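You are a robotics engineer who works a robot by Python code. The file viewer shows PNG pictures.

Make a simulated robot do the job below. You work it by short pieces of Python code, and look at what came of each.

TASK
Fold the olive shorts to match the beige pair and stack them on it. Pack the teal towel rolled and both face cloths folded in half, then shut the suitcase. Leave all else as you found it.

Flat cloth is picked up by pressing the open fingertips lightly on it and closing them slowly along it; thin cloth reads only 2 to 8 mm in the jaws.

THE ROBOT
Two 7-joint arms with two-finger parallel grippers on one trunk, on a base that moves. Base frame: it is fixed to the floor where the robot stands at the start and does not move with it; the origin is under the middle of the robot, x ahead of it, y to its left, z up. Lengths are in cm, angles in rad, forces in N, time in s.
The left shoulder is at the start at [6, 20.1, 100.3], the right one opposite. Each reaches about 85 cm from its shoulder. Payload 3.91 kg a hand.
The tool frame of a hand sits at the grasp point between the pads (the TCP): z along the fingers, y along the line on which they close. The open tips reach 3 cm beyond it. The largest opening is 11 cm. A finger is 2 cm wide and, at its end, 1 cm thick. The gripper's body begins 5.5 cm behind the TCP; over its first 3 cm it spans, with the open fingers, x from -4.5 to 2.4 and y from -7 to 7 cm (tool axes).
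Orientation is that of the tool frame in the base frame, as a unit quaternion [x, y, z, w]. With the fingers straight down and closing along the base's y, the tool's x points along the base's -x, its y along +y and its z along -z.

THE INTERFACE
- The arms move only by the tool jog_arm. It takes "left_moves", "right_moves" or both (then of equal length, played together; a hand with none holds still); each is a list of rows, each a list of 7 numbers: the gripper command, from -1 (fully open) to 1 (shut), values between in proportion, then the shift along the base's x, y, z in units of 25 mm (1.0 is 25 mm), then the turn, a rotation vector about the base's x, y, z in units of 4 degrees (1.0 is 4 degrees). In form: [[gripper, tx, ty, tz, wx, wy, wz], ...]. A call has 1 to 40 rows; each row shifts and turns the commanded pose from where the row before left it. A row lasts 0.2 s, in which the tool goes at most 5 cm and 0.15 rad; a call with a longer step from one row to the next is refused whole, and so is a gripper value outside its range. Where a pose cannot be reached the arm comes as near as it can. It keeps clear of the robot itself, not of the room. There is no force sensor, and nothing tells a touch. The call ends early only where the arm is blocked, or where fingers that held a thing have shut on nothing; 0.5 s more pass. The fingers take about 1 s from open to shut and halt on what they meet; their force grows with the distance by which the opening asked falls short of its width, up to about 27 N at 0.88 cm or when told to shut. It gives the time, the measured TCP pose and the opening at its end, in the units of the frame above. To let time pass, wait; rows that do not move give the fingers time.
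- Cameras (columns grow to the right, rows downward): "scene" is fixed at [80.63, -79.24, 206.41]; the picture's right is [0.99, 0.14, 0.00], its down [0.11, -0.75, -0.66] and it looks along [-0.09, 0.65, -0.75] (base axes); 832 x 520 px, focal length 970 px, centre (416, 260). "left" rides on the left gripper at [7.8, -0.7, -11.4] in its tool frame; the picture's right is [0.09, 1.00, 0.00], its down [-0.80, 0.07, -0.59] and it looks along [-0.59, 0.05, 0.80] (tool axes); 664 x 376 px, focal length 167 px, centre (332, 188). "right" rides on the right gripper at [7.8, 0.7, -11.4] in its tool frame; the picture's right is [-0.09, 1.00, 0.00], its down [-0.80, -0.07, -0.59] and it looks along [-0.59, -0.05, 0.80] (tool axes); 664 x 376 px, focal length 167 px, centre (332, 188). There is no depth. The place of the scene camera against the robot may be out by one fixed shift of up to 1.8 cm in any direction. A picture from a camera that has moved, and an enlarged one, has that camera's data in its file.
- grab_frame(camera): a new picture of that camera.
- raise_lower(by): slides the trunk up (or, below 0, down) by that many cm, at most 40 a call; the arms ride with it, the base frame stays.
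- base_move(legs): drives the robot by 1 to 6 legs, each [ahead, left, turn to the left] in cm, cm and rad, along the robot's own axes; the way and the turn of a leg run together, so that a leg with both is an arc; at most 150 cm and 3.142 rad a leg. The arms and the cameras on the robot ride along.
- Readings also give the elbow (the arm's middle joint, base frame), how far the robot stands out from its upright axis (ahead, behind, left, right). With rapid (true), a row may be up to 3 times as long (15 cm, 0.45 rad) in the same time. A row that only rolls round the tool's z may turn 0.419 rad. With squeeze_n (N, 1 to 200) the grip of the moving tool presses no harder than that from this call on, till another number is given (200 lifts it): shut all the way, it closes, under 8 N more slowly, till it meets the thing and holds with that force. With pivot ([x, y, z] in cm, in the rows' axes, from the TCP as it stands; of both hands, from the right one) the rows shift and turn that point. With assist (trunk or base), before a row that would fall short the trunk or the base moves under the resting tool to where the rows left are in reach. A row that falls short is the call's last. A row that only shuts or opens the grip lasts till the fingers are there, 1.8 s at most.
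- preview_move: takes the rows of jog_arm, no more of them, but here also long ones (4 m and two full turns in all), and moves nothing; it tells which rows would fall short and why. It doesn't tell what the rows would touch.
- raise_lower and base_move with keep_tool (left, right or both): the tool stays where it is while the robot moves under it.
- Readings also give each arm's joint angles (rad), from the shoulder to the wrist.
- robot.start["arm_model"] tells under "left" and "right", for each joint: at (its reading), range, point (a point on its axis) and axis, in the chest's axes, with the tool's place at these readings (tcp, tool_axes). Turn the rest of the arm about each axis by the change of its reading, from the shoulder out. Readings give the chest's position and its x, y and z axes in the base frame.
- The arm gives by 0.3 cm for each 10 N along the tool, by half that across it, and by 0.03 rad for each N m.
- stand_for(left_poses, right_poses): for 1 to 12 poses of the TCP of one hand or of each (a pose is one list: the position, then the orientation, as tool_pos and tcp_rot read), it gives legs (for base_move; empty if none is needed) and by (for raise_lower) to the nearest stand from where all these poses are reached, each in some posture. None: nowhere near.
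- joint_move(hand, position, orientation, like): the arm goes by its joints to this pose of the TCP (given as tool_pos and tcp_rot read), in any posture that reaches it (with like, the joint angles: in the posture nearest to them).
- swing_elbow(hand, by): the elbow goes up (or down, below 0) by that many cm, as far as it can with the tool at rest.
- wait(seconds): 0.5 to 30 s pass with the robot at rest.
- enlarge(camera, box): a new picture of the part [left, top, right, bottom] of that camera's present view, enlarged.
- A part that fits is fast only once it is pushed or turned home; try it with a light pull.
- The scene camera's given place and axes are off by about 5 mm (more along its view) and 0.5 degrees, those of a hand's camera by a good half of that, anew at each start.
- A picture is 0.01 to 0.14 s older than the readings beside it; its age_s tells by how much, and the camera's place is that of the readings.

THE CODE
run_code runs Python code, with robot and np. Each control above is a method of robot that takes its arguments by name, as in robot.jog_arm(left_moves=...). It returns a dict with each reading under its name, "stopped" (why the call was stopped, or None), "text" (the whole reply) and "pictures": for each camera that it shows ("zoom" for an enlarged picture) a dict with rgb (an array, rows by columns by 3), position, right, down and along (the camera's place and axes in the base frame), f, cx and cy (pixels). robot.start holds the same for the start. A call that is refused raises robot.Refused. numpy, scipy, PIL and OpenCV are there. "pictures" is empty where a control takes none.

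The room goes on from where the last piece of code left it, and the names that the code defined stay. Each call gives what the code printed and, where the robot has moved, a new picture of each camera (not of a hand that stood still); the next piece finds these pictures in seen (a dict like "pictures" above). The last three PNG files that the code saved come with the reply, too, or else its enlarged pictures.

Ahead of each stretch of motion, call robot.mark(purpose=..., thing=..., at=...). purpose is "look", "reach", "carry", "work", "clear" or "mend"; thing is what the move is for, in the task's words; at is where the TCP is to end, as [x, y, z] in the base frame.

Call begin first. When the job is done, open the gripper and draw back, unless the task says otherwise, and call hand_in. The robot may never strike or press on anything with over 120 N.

Request:
begin()

```text
The code runs in /workdir/runs/start0.
time_s: 0.0
left_tool_pos: [42.47, 13.57, 123.38]
left_tcp_rot: [0.0, 1.0, 0.001, -0.001]
left_gripper_width: 11.01
left_joint angles: [-0.511, 0.349, 0.024, 0.995, -0.335, 1.962, 0.433]
left_elbow: [16.1, 25.7, 132.1]
right_tool_pos: [38.14, -23.05, 124.3]
right_tcp_rot: [0.0, 1.0, -0.001, 0.0]
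right_gripper_width: 11.01
right_joint angles: [-0.297, 0.136, 0.096, 1.131, -0.37, 1.986, 0.26]
right_elbow: [10.4, -30.4, 132.2]
trunk travel left (down, up): [-44.7, 14.3]
robot x, y, heading: [-0.15, 0.15, -0.002]
stands out: [48.0, 29.0, 33.0, 38.0]
chest position: [0.15, -0.02, 100.31]
chest axes: [[1.0, 0.0, -0.0015], [0.0, 1.0, 0.0002], [0.0015, -0.0002, 1.0]]
at 0 s; pictures: scene, right, left
```

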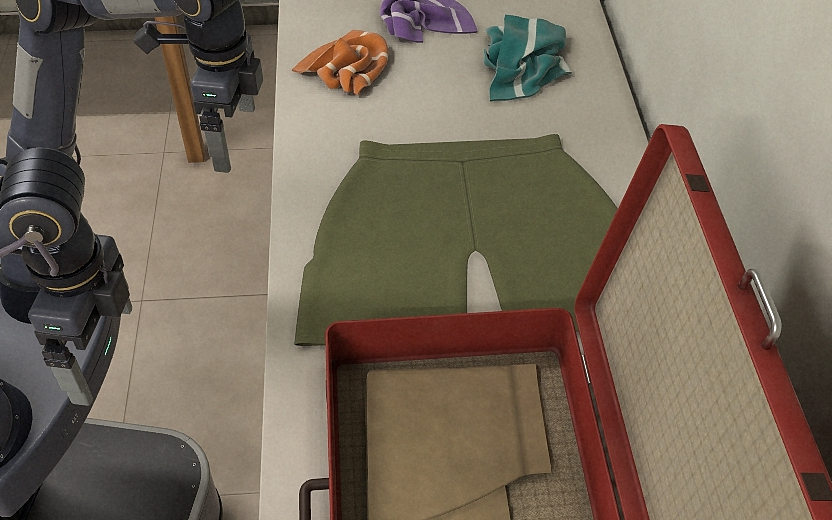

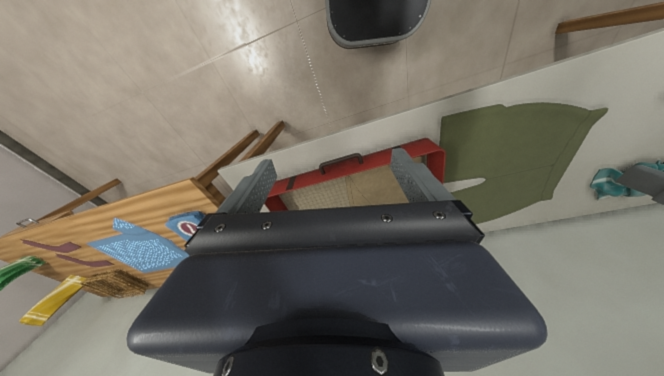

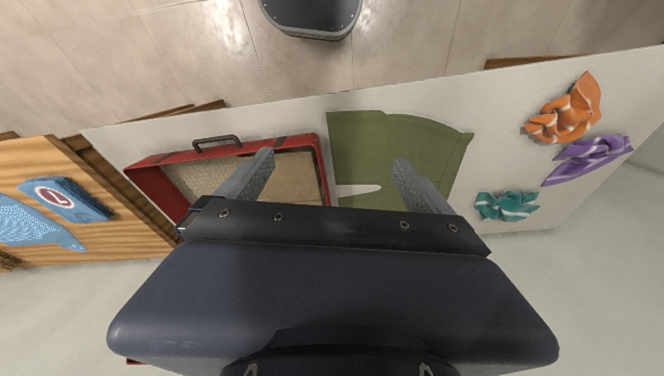

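```python
import json
print(robot.start.keys())
for k,v in robot.start.items():
    if k not in ('pictures',):
        print(k, v)
for c,p in robot.start['pictures'].items():
    print(c, {k:(v if k!='rgb' else v.shape) for k,v in p.items()})
from PIL import Image
r=robot.enlarge(camera='scene', box=[270,0,620,130])
Image.fromarray(r['pictures']['zoom']['rgb']).save('z1.png')
r=robot.enlarge(camera='scene', box=[270,120,690,380])
Image.fromarray(r['pictures']['zoom']['rgb']).save('z2.png')
r=robot.enlarge(camera='scene', box=[280,280,664,520])
Image.fromarray(r['pictures']['zoom']['rgb']).save('z3.png')
print({k:(v if k!='rgb' else v.shape) for k,v in r['pictures']['zoom'].items()})
```

```text
dict_keys(['stopped', 'text', 'time_s', 'left_tool_pos', 'left_tcp_rot', 'left_gripper_width', 'left_joint angles', 'left_elbow', 'right_tool_pos', 'right_tcp_rot', 'right_gripper_width', 'right_joint angles', 'right_elbow', 'trunk travel left (down, up)', 'robot x, y, heading', 'stands out', 'chest position', 'chest axes', 'pictures', 'arm_model'])
stopped None
text time_s: 0.0
left_tool_pos: [42.47, 13.57, 123.38]
left_tcp_rot: [0.0, 1.0, 0.001, -0.001]
left_gripper_width: 11.01
left_joint angles: [-0.511, 0.349, 0.024, 0.995, -0.335, 1.962, 0.433]
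left_elbow: [16.1, 25.7, 132.1]
right_tool_pos: [38.14, -23.05, 124.3]
right_tcp_rot: [0.0, 1.0, -0.001, 0.0]
right_gripper_width: 11.01
right_joint angles: [-0.297, 0.136, 0.096, 1.131, -0.37, 1.986, 0.26]
right_elbow: [10.4, -30.4, 132.2]
trunk travel left (down, up): [-44.7, 14.3]
robot x, y, heading: [-0.15, 0.15, -0.002]
stands out: [48.0, 29.0, 33.0, 38.0]
chest position: [0.15, -0.02, 100.31]
chest axes: [[1.0, 0.0, -0.0015], [0.0, 1.0, 0.0002], [0.0015, -0.0002, 1.0]]
time_s 0.0
left_tool_pos [42.47, 13.57, 123.38]
left_tcp_rot [0.0, 1.0, 0.001, -0.001]
left_gripper_width 11.01
left_joint angles [-0.511, 0.349, 0.024, 0.995, -0.335, 1.962, 0.433]
left_elbow [16.1, 25.7, 132.1]
right_tool_pos [38.14, -23.05, 124.3]
right_tcp_rot [0.0, 1.0, -0.001, 0.0]
right_gripper_width 11.01
right_joint angles [-0.297, 0.136, 0.096, 1.131, -0.37, 1.986, 0.26]
right_elbow [10.4, -30.4, 132.2]
trunk travel left (down, up) [-44.7, 14.3]
robot x, y, heading [-0.15, 0.15, -0.002]
stands out [48.0, 29.0, 33.0, 38.0]
chest position [0.15, -0.02, 100.31]
chest axes [[1.0, 0.0, -0.0015], [0.0, 1.0, 0.0002], [0.0015, -0.0002, 1.0]]
arm_model {'left': {'at': [-0.51173, 0.34976, 0.02461, 0.99536, -0.33423, 1.96105, 0.43354], 'range': [[-2.25147, 2.25147], [-1.46608, 2.05949], [-2.56563, 2.56563], [0.03491, 2.6529], [-2.86234, 2.86234], [-2.00713, 2.00713], [-3.00197, 3.00197]], 'point': [[5.88, 14.64, -15.09], [5.85, 20.16, 0.03], [8.87, 21.84, 9.56], [15.91, 25.73, 31.81], [24.28, 21.86, 35.62], [42.08, 13.62, 43.71], [42.09, 13.62, 36.71]], 'axis': [[-0.0014, 0.3431, 0.9393], [0.4901, 0.819, -0.2985], [-0.2974, -0.1648, -0.9404], [0.5101, 0.8052, -0.3024], [-0.839, 0.3883, -0.3813], [0.4197, 0.9077, 0.0009], [-0.0012, -0.0005, 1.0]], 'slides': [False, False, False, False, False, False, False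], 'tcp': [42.11, 13.63, 23.21], 'tool_axes': [[-1.0, -0.0005, -0.0012], [-0.0005, 1.0, 0.0005], [0.0012, 0.0005, -1.0]]}, 'right': {'at': [-0.29636, 0.13596, 0.09634, 1.13132, -0.36984, 1.98706, 0.26005], 'range': [[-2.25147, 2.25147], [-1.46608, 2.05949], [-2.56563, 2.56563], [0.03491, 2.6529], [-2.86234, 2.86234], [-2.00713, 2.00713], [-3.00197, 3.00197]], 'point': [[5.88, -14.6, -15.08], [5.85, -20.12, 0.04], [7.15, -23.18, 9.61], [10.19, -30.34, 31.96], [19.0, -27.98, 36.02], [37.73, -22.97, 44.64], [37.74, -22.98, 37.64]], 'axis': [[0.0014, 0.3427, -0.9395], [-0.2925, 0.8985, 0.3273], [0.1282, -0.3023, 0.9446], [-0.3823, 0.8637, 0.3284], [0.8827, 0.2362, 0.4063], [-0.2576, 0.9662, -0.002], [0.0026, -0.0014, -1.0]], 'slides': [False, False, False, False, False, False, False], 'tcp': [37.78, -22.99, 24.14], 'tool_axes': [[-1.0, -0.0006, -0.0026], [-0.0006, 1.0, -0.0014], [0.0026, -0.0014, -1.0]]}}
scene {'position': array([ 80.63, -79.24, 206.41]), 'right': array([0.9898, 0.1426, 0.    ]), 'down': array([ 0.1075, -0.7459, -0.6573]), 'along': array([-0.0937,  0.6506, -0.7536]), 'f': 970.3, 'cx': 416.0, 'cy': 260.0, 'age_s': 0.034, 'rgb': (520, 832, 3)}
right {'position': array([ 30.28, -22.34, 135.65]), 'right': array([ 0.0869,  0.9962, -0.0016]), 'down': array([ 0.8016, -0.069 ,  0.5938]), 'along': array([ 0.5915, -0.0529, -0.8046]), 'f': 166.6, 'cx': 332.0, 'cy': 188.0, 'age_s': 0.04, 'rgb': (376, 664, 3)}
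left {'position': array([ 34.64,  12.92, 134.68]), 'right': array([-8.900e-02,  9.961e-01,  7.000e-04]), 'down': array([0.8022, 0.0713, 0.5928]), 'along': array([ 0.5904,  0.0534, -0.8054]), 'f': 166.6, 'cx': 332.0, 'cy': 188.0, 'age_s': 0.028, 'rgb': (376, 664, 3)}
{'position': array([ 80.63, -79.24, 206.41]), 'right': array([0.9898, 0.1426, 0.    ]), 'down': array([ 0.1075, -0.7459, -0.6573]), 'along': array([-0.0937,  0.6506, -0.7536]), 'f': 2102.4, 'cx': 294.7, 'cy': -43.3, 'age_s': 0.034, 'rgb': (520, 832, 3)}
at 0 s; pictures: z1.png, z2.png, z3.png
```

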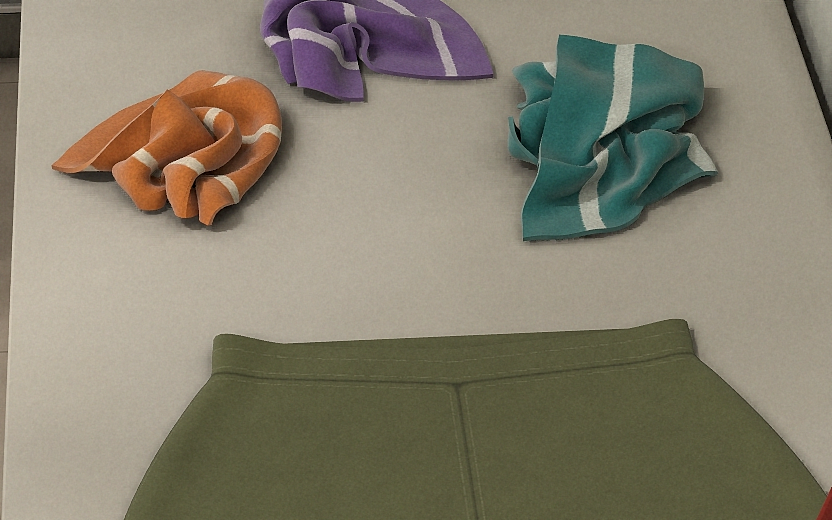

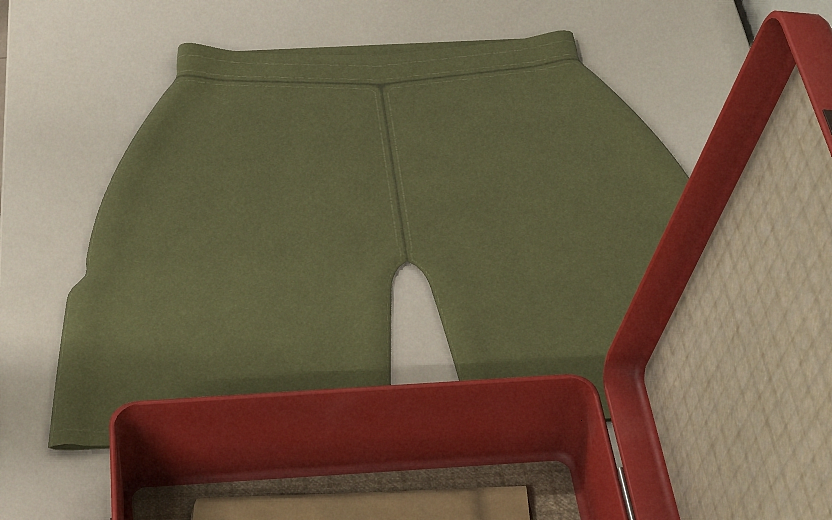

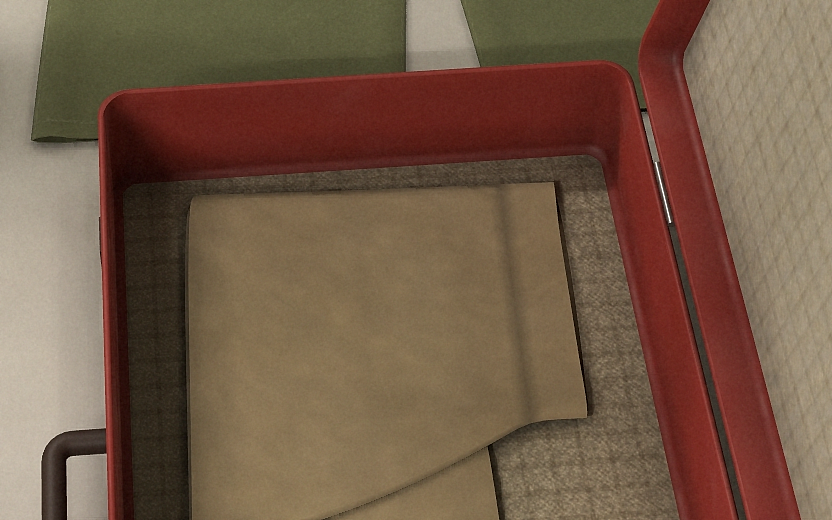

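```python
Z={}
def zoom(cam, box, name):
    r=robot.enlarge(camera=cam, box=box)
    p=r['pictures']['zoom']; Z[name]=p
    Image.fromarray(p['rgb']).save(name+'.png')
    return p
zoom('left',[100,90,350,240],'z1')
zoom('left',[440,40,664,240],'z2')
zoom('right',[220,110,470,250],'z3')
for k in Z: print(k, Z[k]['rgb'].shape, Z[k]['f'],Z[k]['cx'],Z[k]['cy'])
```

```text
z1 (376, 664, 3) 417.6 600.2 245.7
z2 (376, 664, 3) 313.2 39.8 278.2
z3 (376, 664, 3) 442.5 297.5 209.2
at 0 s; pictures: z1.png, z2.png, z3.png
```

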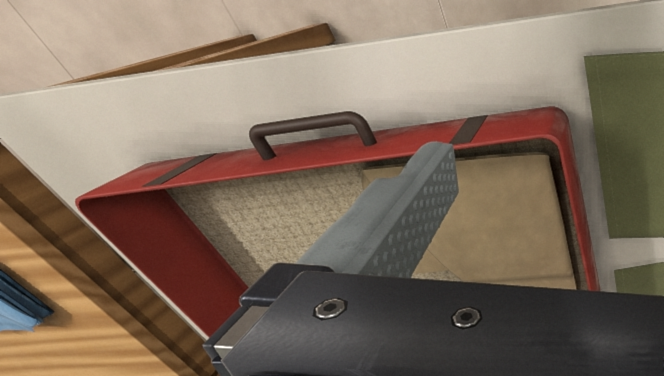

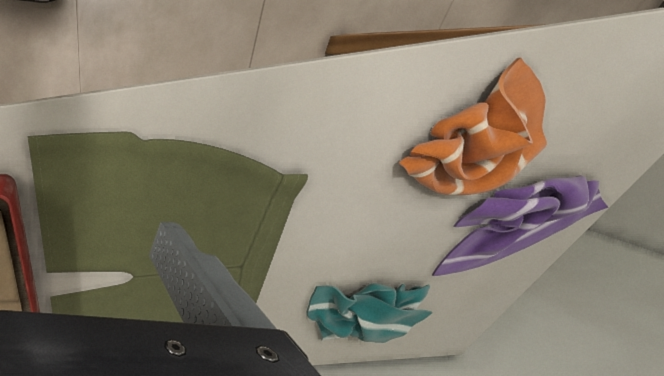

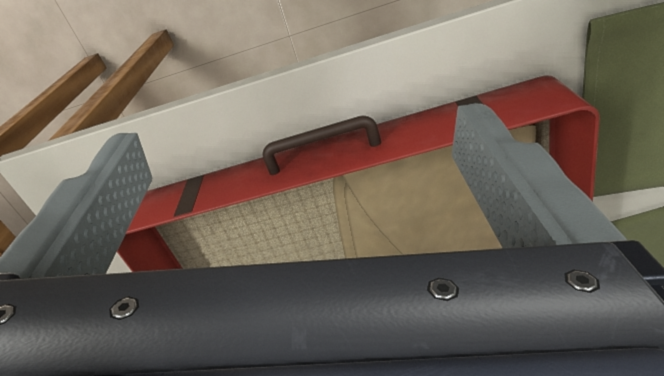

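```python
S=robot.start['pictures']
def ray(p,u,v):
    d=np.array(p['along'])+np.array(p['right'])*(u-p['cx'])/p['f']+np.array(p['down'])*(v-p['cy'])/p['f']
    return np.array(p['position'],float), d/np.linalg.norm(d)
def onz(p,u,v,z):
    o,d=ray(p,u,v); return o+d*(z-o[2])/d[2]
def tri(*obs):
    A=np.zeros((3,3));b=np.zeros(3);rs=[]
    for p,u,v in obs:
        o,d=ray(p,u,v);M=np.eye(3)-np.outer(d,d);A+=M;b+=M@o;rs.append((o,M))
    x=np.linalg.solve(A,b)
    return x.round(2),[round(float(np.linalg.norm(M@(x-o))),2) for o,M in rs]
def proj(p,X):
    d=np.array(X,float)-p['position']; z=d@p['along']
    return np.array([p['cx']+p['f']*(d@p['right'])/z, p['cy']+p['f']*(d@p['down'])/z])
np.set_printoptions(precision=2,suppress=True)
sc=S['scene']
print('hem corner',tri((sc,295,344.5),(Z['z1'],584,56),(Z['z3'],590,21)))
print('hem corner',tri((Z['z1'],584,56),(Z['z3'],590,21)))
print('waist corner',tri((sc,360,141),(Z['z2'],307,175),(S['right'],607,109)))
print('crotch',tri((sc,475.5,250),(Z['z2'],132,278),(S['right'],486,180)))
print('orange tip',tri((sc,292,70.5),(Z['z2'],520,58)))
print('purple tip',tri((sc,478,32),(Z['z2'],433,275)))
print('handle',tri((sc,303,485),(Z['z1'],357,117),(Z['z3'],368,122)))
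print('rim corner',tri((sc,329,325),(Z['z1'],561,137),(Z['z3'],596,111)))
```

```text
hem corner (array([47.21, 12.14, 76.86]), [0.55, 0.27, 0.69])
hem corner (array([46.79, 11.98, 78.45]), [0.14, 0.14])
waist corner (array([48.93, 62.33, 78.  ]), [1.07, 0.37, 0.74])
crotch (array([74.61, 37.57, 77.11]), [0.99, 0.26, 0.89])
orange tip (array([29.29, 87.  , 74.2 ]), [1.07, 1.07])
purple tip (array([ 68.19, 104.43,  76.23]), [1.33, 1.33])
handle (array([ 55.59, -15.89,  82.72]), [0.38, 0.18, 0.51])
rim corner (array([54.35,  9.9 , 86.73]), [0.76, 0.23, 0.8])
at 0 s; pictures: none, as the robot has not moved
```

```python
import cv2
def topdown(p,z,xr,yr,s=6,grid=10):
    # image: up = +x, left = +y
    xs=np.arange(xr[1],xr[0],-1/s); ys=np.arange(yr[1],yr[0],-1/s)
    X,Y=np.meshgrid(xs,ys,indexing='ij')
    D=np.stack([X,Y,np.full_like(X,z)],-1)-p['position']
    zz=D@p['along']
    u=p['cx']+p['f']*(D@p['right'])/zz; v=p['cy']+p['f']*(D@p['down'])/zz
    u[zz<=0]=-1
    im=cv2.remap(np.ascontiguousarray(p['rgb']),(u-0.5).astype(np.float32),(v-0.5).astype(np.float32),cv2.INTER_CUBIC)
    im=im.copy()
    if grid:
        ov=im.copy()
        for x in np.arange(np.ceil(xr[0]/grid)*grid,xr[1],grid):
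            r=int((xr[1]-x)*s); cv2.line(ov,(0,r),(im.shape[1],r),(255,255,0),1); cv2.putText(im,str(int(x)),(2,r-2),0,0.4,(0,0,255),1);cv2.putText(ov,str(int(x)),(2,r-2),0,0.4,(0,0,255),1)
        for y in np.arange(np.ceil(yr[0]/grid)*grid,yr[1],grid):
            c=int((yr[1]-y)*s); cv2.line(ov,(c,0),(c,im.shape[0]),(255,255,0),1); cv2.putText(im,str(int(y)),(c+2,12),0,0.4,(0,0,255),1);cv2.putText(ov,str(int(y)),(c+2,12),0,0.4,(0,0,255),1)
        im=cv2.addWeighted(im,0.7,ov,0.3,0)
    return im
def save(im,n): Image.fromarray(im).save(n+'.png')
save(topdown(sc,76.5,(10,130),(-70,140),6),'a')
save(topdown(S['left'],76.5,(10,130),(-70,140),6),'b')
save(topdown(S['right'],76.5,(10,130),(-70,140),6),'c')
```

```text
at 0 s; pictures: a.png, b.png, c.png
```

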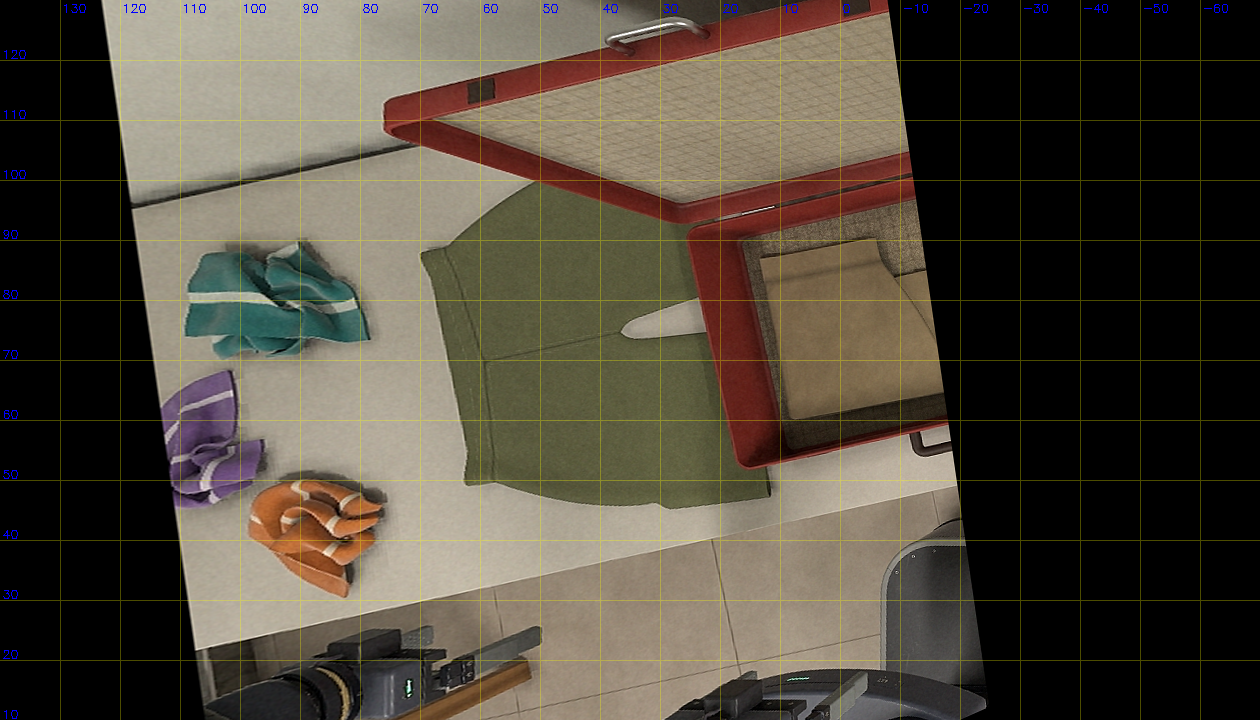

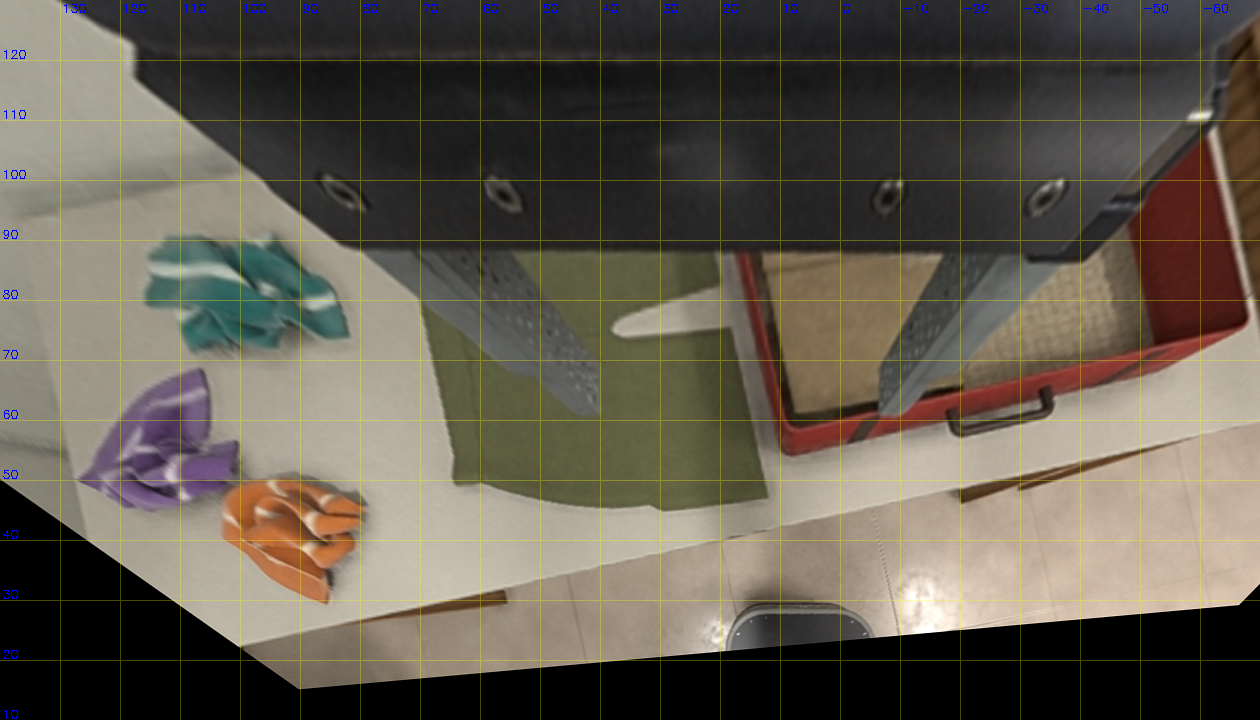

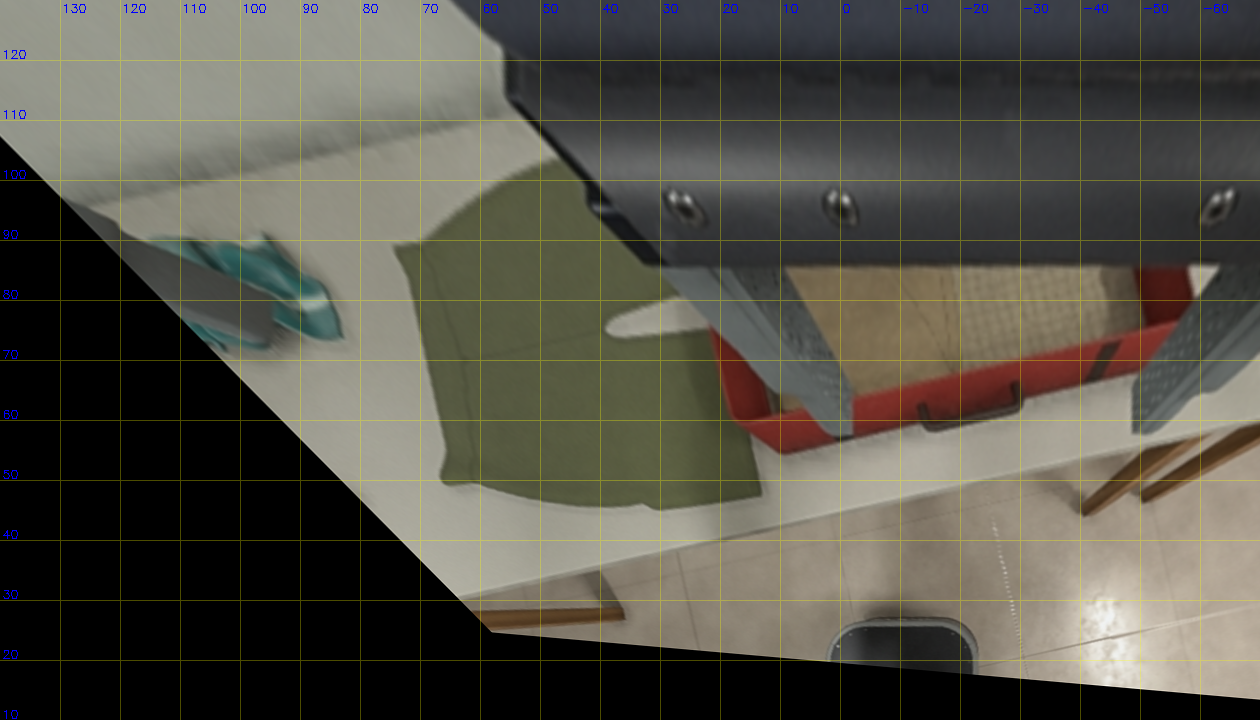

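```python
for z in (75,76,77):
    a=onz(sc,278.7,5,z);b=onz(sc,259.5,515,z)
    print(z,a,b,np.arctan2(-(a[0]-b[0]),a[1]-b[1]))
zoom('scene',[170,80,290,190],'z1')
zoom('scene',[20,310,140,420],'z2')
for n,T in (('z1',[42.47,13.57,123.38]),('z2',[38.14,-23.05,124.3])):
    im=Z[n]['rgb'].copy()
    for dx in(-1,1):
        for dy in(-6.5,-5.5,5.5,6.5):
            q=proj(Z[n],np.array(T)+[dx,dy,-3]); cv2.circle(im,(int(q[0]),int(q[1])),2,(255,0,0),-1)
    save(im,n)
zoom('right',[0,150,240,340],'z3')
```

```text
75 [ 21.35 107.73  75.  ] [ 48.7  -18.02  75.  ] 0.2141190550732586
76 [ 21.81 106.31  76.  ] [ 48.94 -18.48  76.  ] 0.21411905507325865
77 [ 22.26 104.89  77.  ] [ 49.18 -18.95  77.  ] 0.21411905507325857
at 0 s; pictures: z1.png, z2.png, z3.png
```

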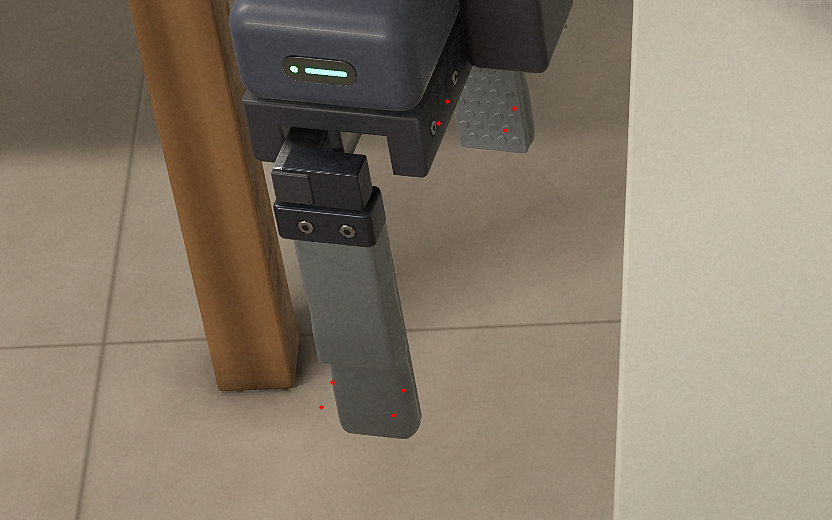

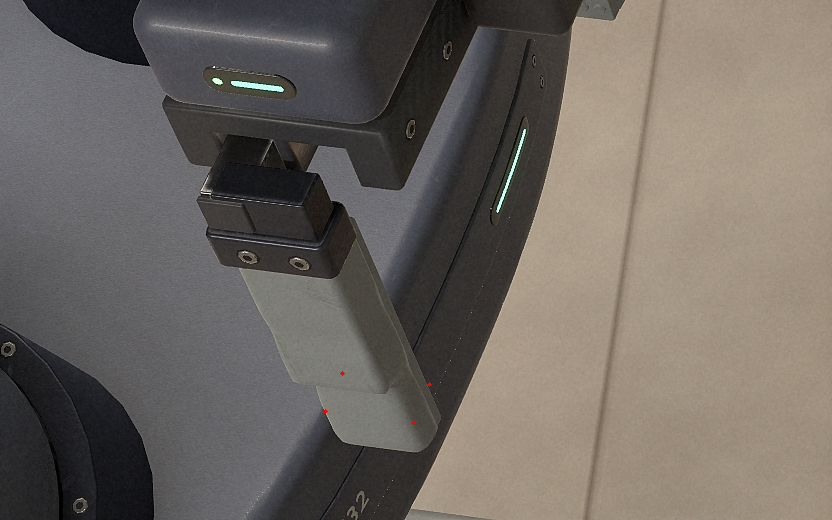

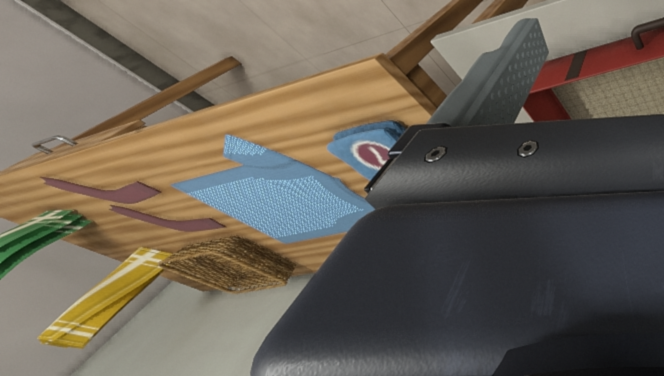

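```python
def rectify(p,target,f=600,w=900,h=600,up=(0,0,1)):
    a=np.array(target,float)-p['position'];a/=np.linalg.norm(a)
    r=np.cross(a,up);r/=np.linalg.norm(r);d=np.cross(a,r)
    U,V=np.meshgrid(np.arange(w)+.5,np.arange(h)+.5)
    D=a+((U-w/2)/f)[...,None]*r+((V-h/2)/f)[...,None]*d
    zz=D@p['along'];u=p['cx']+p['f']*(D@p['right'])/zz; v=p['cy']+p['f']*(D@p['down'])/zz
    u[zz<=0]=-10
    im=cv2.remap(np.ascontiguousarray(p['rgb']),(u-.5).astype(np.float32),(v-.5).astype(np.float32),cv2.INTER_CUBIC)
    return dict(rgb=im,position=p['position'],right=r,down=d,along=a,f=f,cx=w/2,cy=h/2)
p=zoom('right',[0,170,260,340],'z3')
save(rectify(p,[110,-150,80],f=1000)['rgb'],'a')
p=zoom('left',[500,60,664,200],'z2')
save(rectify(p,[55,100,77],f=1500)['rgb'],'b')
zoom('scene',[470,0,600,110],'z1')
```

```text
at 0 s; pictures: z2.png, b.png, z1.png
```

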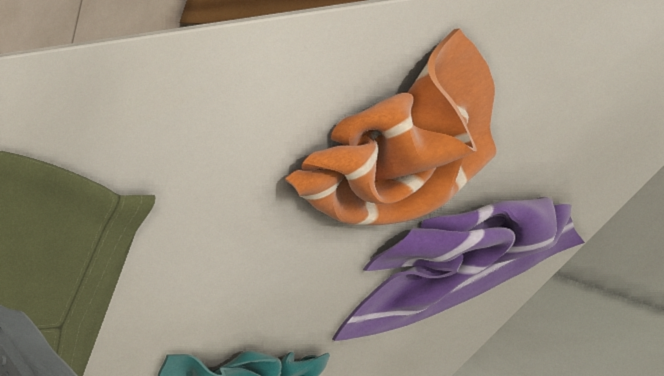

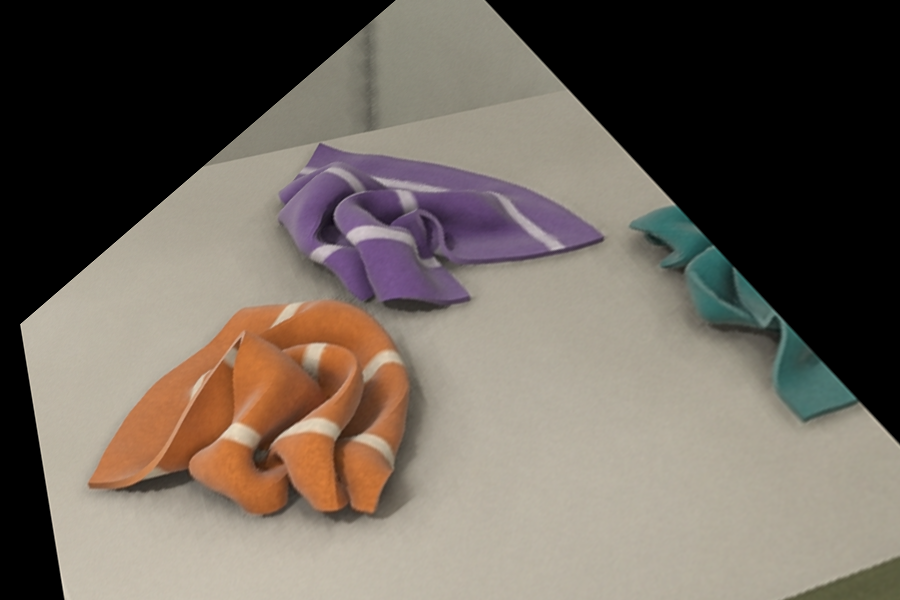

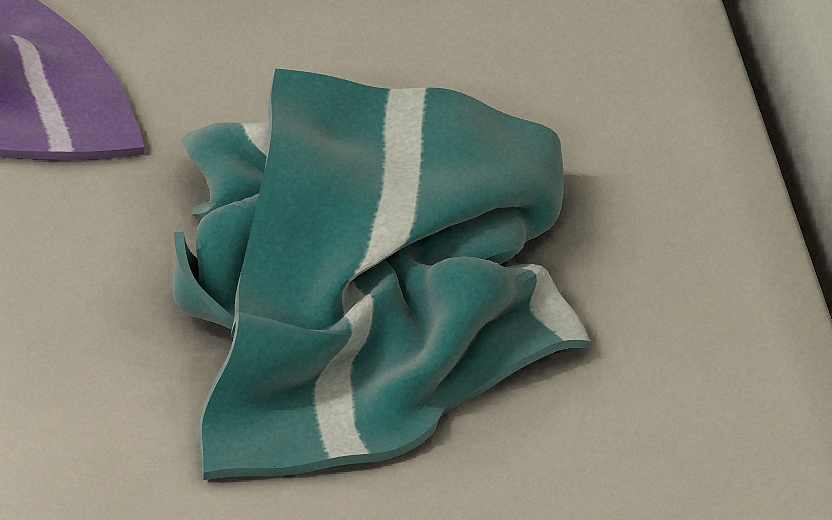

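View /workdir/runs/start0/a.png

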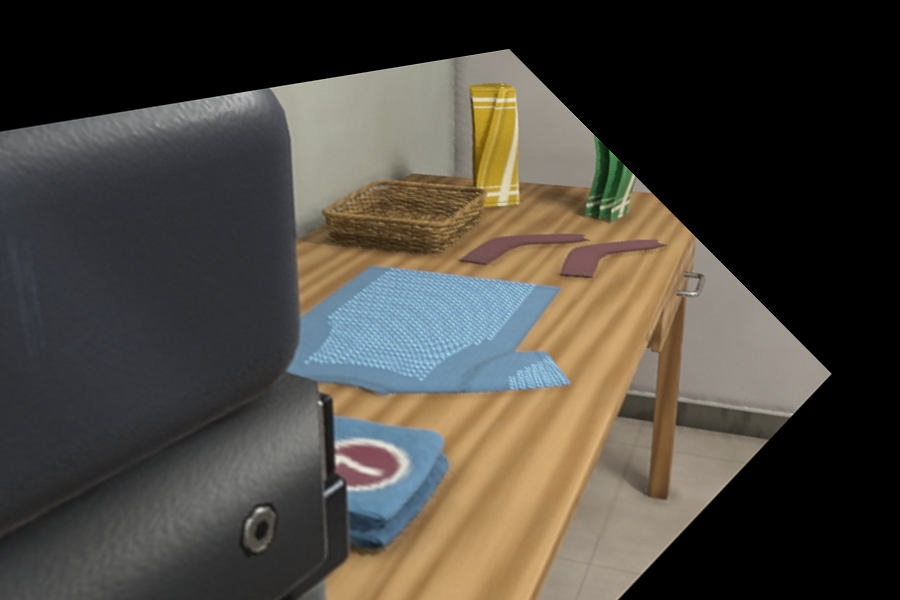

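```python
from scipy.spatial.transform import Rotation as Rot, Slerp
from scipy.interpolate import PchipInterpolator, CubicSpline
TH=0.215
RT=Rot.from_euler('z',TH)
def B(p): return RT.apply(np.array(p,float))      # table->base
def T(p): return RT.inv().apply(np.array(p,float))  # base->table
def tcam(p):
    q=dict(p)
    for k in('position','right','down','along'): q[k]=T(p[k])
    return q
sct=tcam(sc)
o,d=ray(sc,108,345); print('chest LED',o+d*(0-o[1])/d[1])
for n,(u,v) in dict(hem=(295,344.5),waistN=(360,141),waistF=(559,134.5),crotch=(475.5,250),edge=(270,250),wall=(625,65)).items():
    print(n,onz(sct,u,v,76.5))
save(topdown(sct,76.5,(35,125),(-30,115),8),'a')
save(topdown(sct,78.5,(45,105),(-40,10),14,5),'b')
save(topdown(sct,87.5,(45,105),(-40,10),14,5),'c')
```

```text
chest LED [22.16  0.   87.38]
hem [48.76  1.37 76.5 ]
waistN [61.16 50.53 76.5 ]
waistF [100.97  49.6   76.5 ]
crotch [80.83 20.01 76.5 ]
edge [44.08 22.65 76.5 ]
wall [118.93  70.76  76.5 ]
at 0 s; pictures: a.png, b.png, c.png
```

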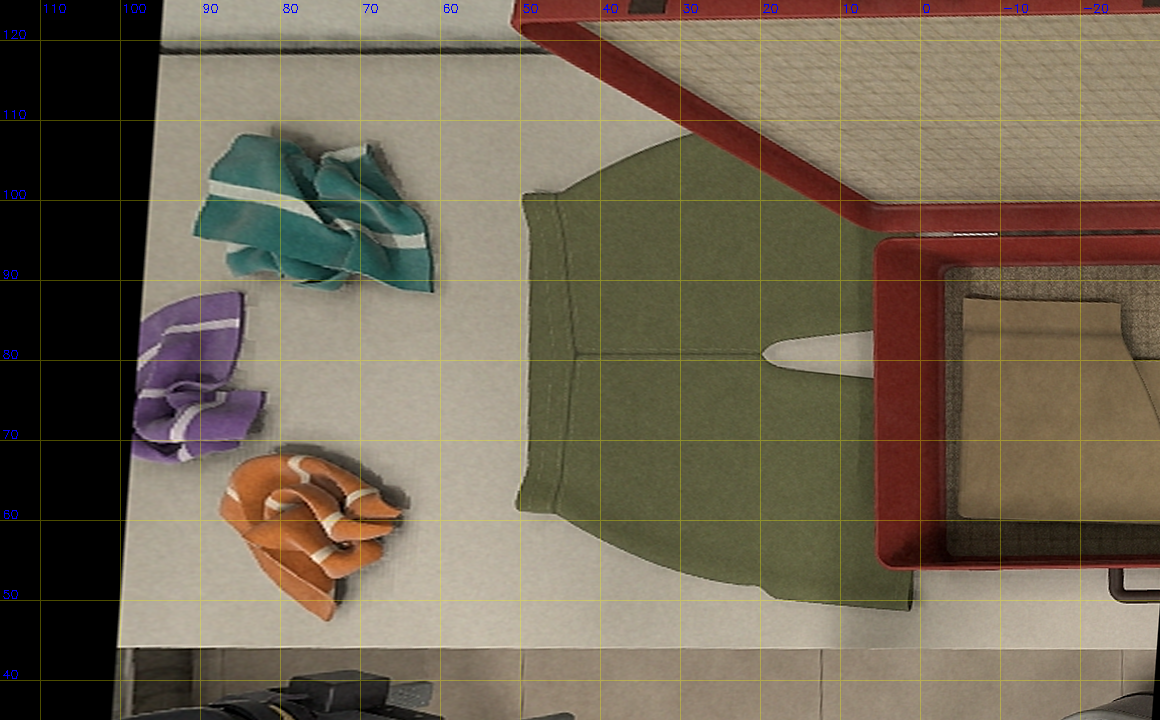

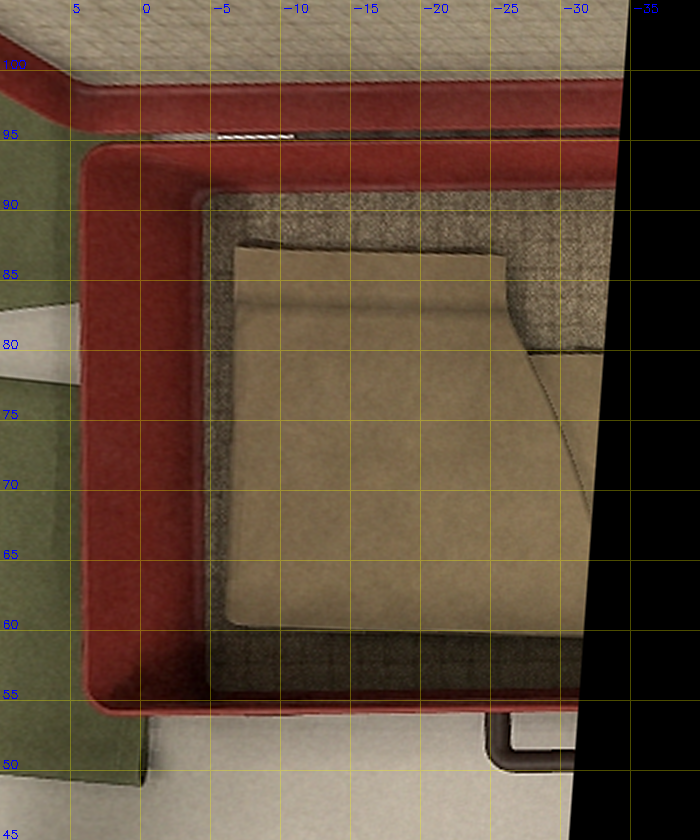

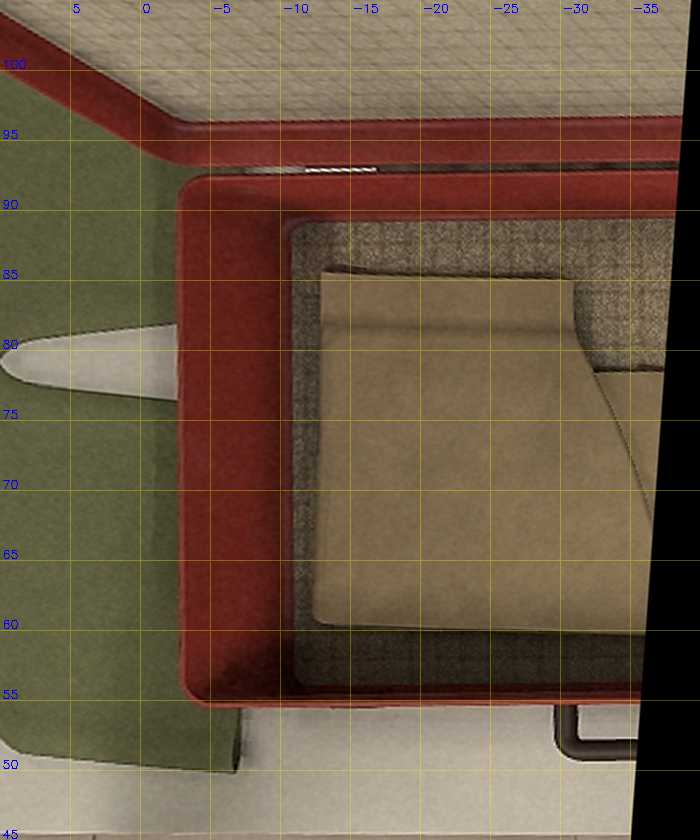

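```python
ST=dict(robot.start)
def upd(r):
    global ST
    for k,v in r.items():
        if k not in('pictures',): ST[k]=v
    return r
def base_to(u,w,head=0.0,**kw):
    x,y,h=ST['robot x, y, heading']
    tgt=B([u,w,0])[:2]; dth=TH+head-h
    d=Rot.from_euler('z',-h).apply([tgt[0]-x,tgt[1]-y,0])[:2]
    if abs(dth)>1e-4:
        V=np.array([[np.sin(dth),-(1-np.cos(dth))],[1-np.cos(dth),np.sin(dth)]])/dth
        d=np.linalg.solve(V,d)
    r=upd(robot.base_move(legs=[[float(d[0]),float(d[1]),float(dth)]],**kw))
    x,y,h=r['robot x, y, heading']
    print('base',T([x,y,0])[:2],round(h-TH,3),'stopped',r['stopped'])
    return r
robot.mark(purpose='reach',thing='olive shorts',at=B([57,23,123]).tolist())
r=base_to(19,23)
print(r['text'])
```

```text
base [18.88 22.61] 0.001 stopped None
time_s: 2.1
left_tool_pos: [52.17, 48.72, 123.44]
left_tcp_rot: [-0.11, 0.994, 0.001, -0.001]
left_gripper_width: 11.01
left_joint angles: [-0.513, 0.349, 0.024, 0.997, -0.333, 1.962, 0.435]
left_elbow: [23.9, 55.0, 132.1]
right_tool_pos: [55.95, 12.06, 124.33]
right_tcp_rot: [-0.11, 0.994, 0.0, 0.0]
right_gripper_width: 11.01
right_joint angles: [-0.297, 0.134, 0.096, 1.133, -0.37, 1.988, 0.26]
right_elbow: [30.5, -1.0, 132.3]
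trunk travel left (down, up): [-44.7, 14.3]
robot x, y, heading: [13.62, 26.12, 0.216]
stands out: [47.0, 29.0, 33.0, 38.0]
chest position: [13.9, 26.31, 100.31]
chest axes: [[0.976, 0.218, -0.0009], [-0.218, 0.976, 0.001], [0.0011, -0.0008, 1.0]]
at 2 s; pictures: scene, right, left
```

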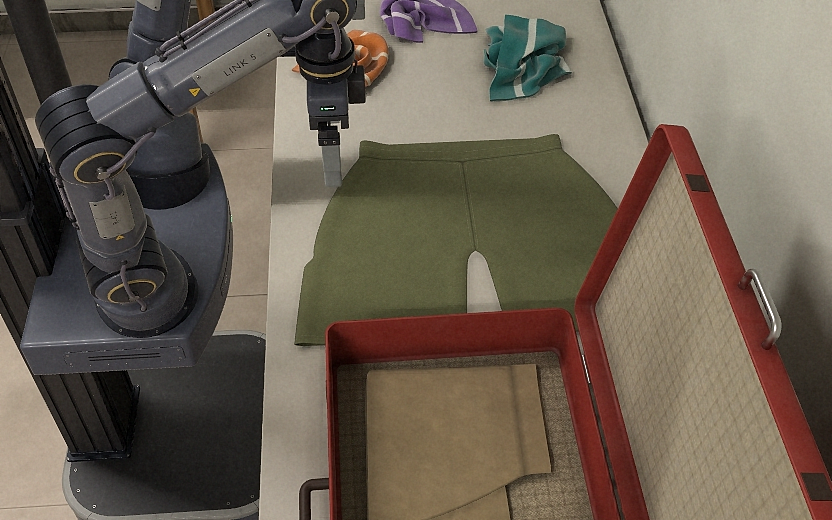

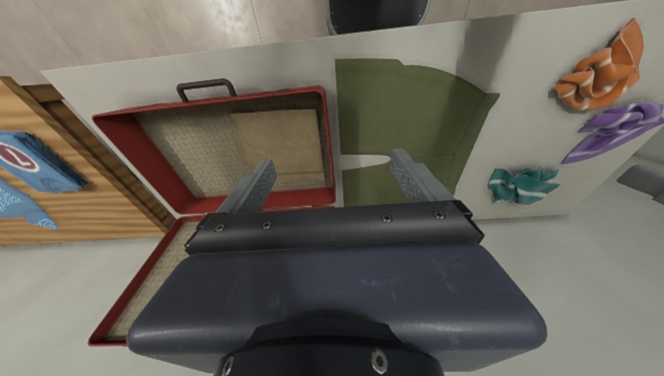

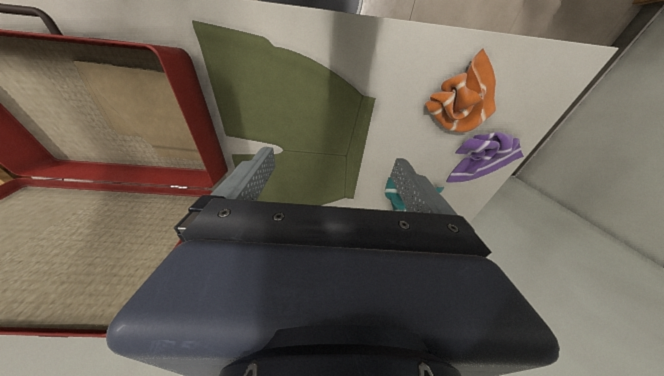

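```python
P1={k:dict(v) for k,v in seen.items()}
zoom('right',[210,90,350,200],'r1')
zoom('right',[320,40,520,200],'r2')
zoom('left',[180,10,400,210],'l1')
```

```text
at 2 s; pictures: r1.png, r2.png, l1.png
```

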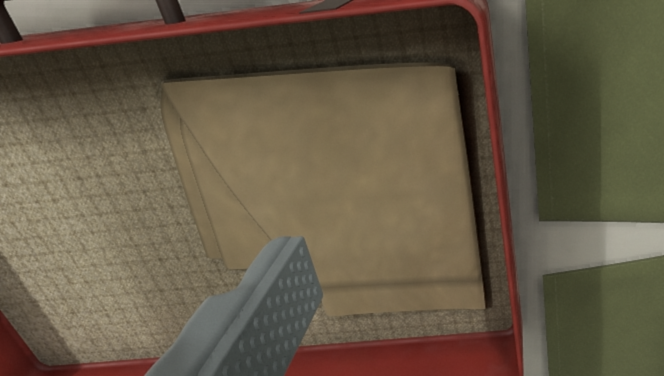

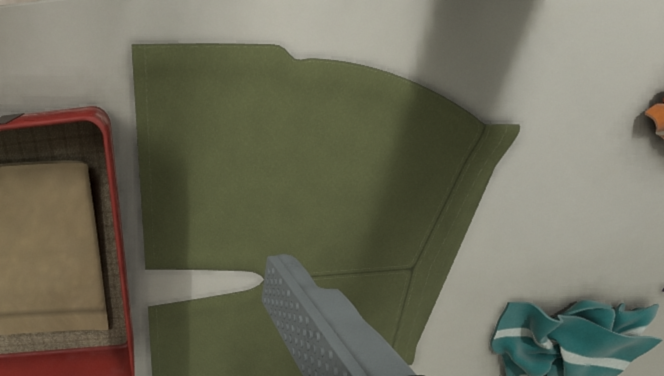

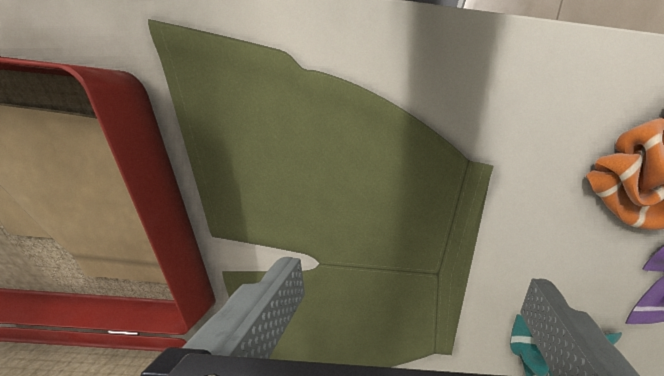

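```python
r1,r2,l1=[tcam(Z[k]) for k in('r1','r2','l1')]
print('hem',tri((r2,132.5,44),(l1,148.5,19.5)), tri((r2,132.5,44),(l1,148.5,19.5),(sct,295,344.5)))
print('waist',tri((r2,520,124.5),(l1,493,166)))
print('crotch',tri((r2,263,280),(l1,319,264)))
print('inner hem',tri((r2,145,269),(l1,213,236)))
print('inner hem far',tri((r2,148.5,306),(l1,222.5,271)))
print('waist mid',tri((r2,412.5,268.5),(l1,439,273)),onz(sct,464,161.5,77))
print('beige corner FL',tri((r1,457,67),(sct,367.5,371)))
print('beige corner BL',tri((r1,485,308),(sct,535.5,364.5)))
print('beige corner BR',tri((r1,328,315),(sct,551,472.5)))
pr=tcam(P1['right']);pl=tcam(P1['left'])
save(topdown(pr,77,(35,125),(-90,65),8),'a')
save(topdown(r1,79,(45,105),(-50,10),14,5),'b')
save(topdown(pl,77,(35,125),(-30,125),8),'c')
```

```text
hem (array([48.02,  1.47, 78.25]), [0.04, 0.04]) (array([48.24,  1.13, 77.2 ]), [0.41, 0.44, 0.61])
waist (array([60.14, 49.46, 79.34]), [0.04, 0.04])
crotch (array([80.06, 20.47, 77.83]), [0.04, 0.04])
inner hem (array([76.51,  1.44, 77.64]), [0.14, 0.14])
inner hem far (array([83.18,  1.66, 78.12]), [0.08, 0.08])
waist mid (array([79.78, 43.83, 78.03]), [0.11, 0.11]) [81.1  42.61 77.  ]
beige corner FL (array([60.5 , -5.41, 77.42]), [0.01, 0.01])
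beige corner BL (array([87.77, -5.83, 77.26]), [0.19, 0.19])
beige corner BR (array([ 87.12, -25.32,  77.35]), [0.22, 0.22])
at 2 s; pictures: a.png, b.png, c.png
```

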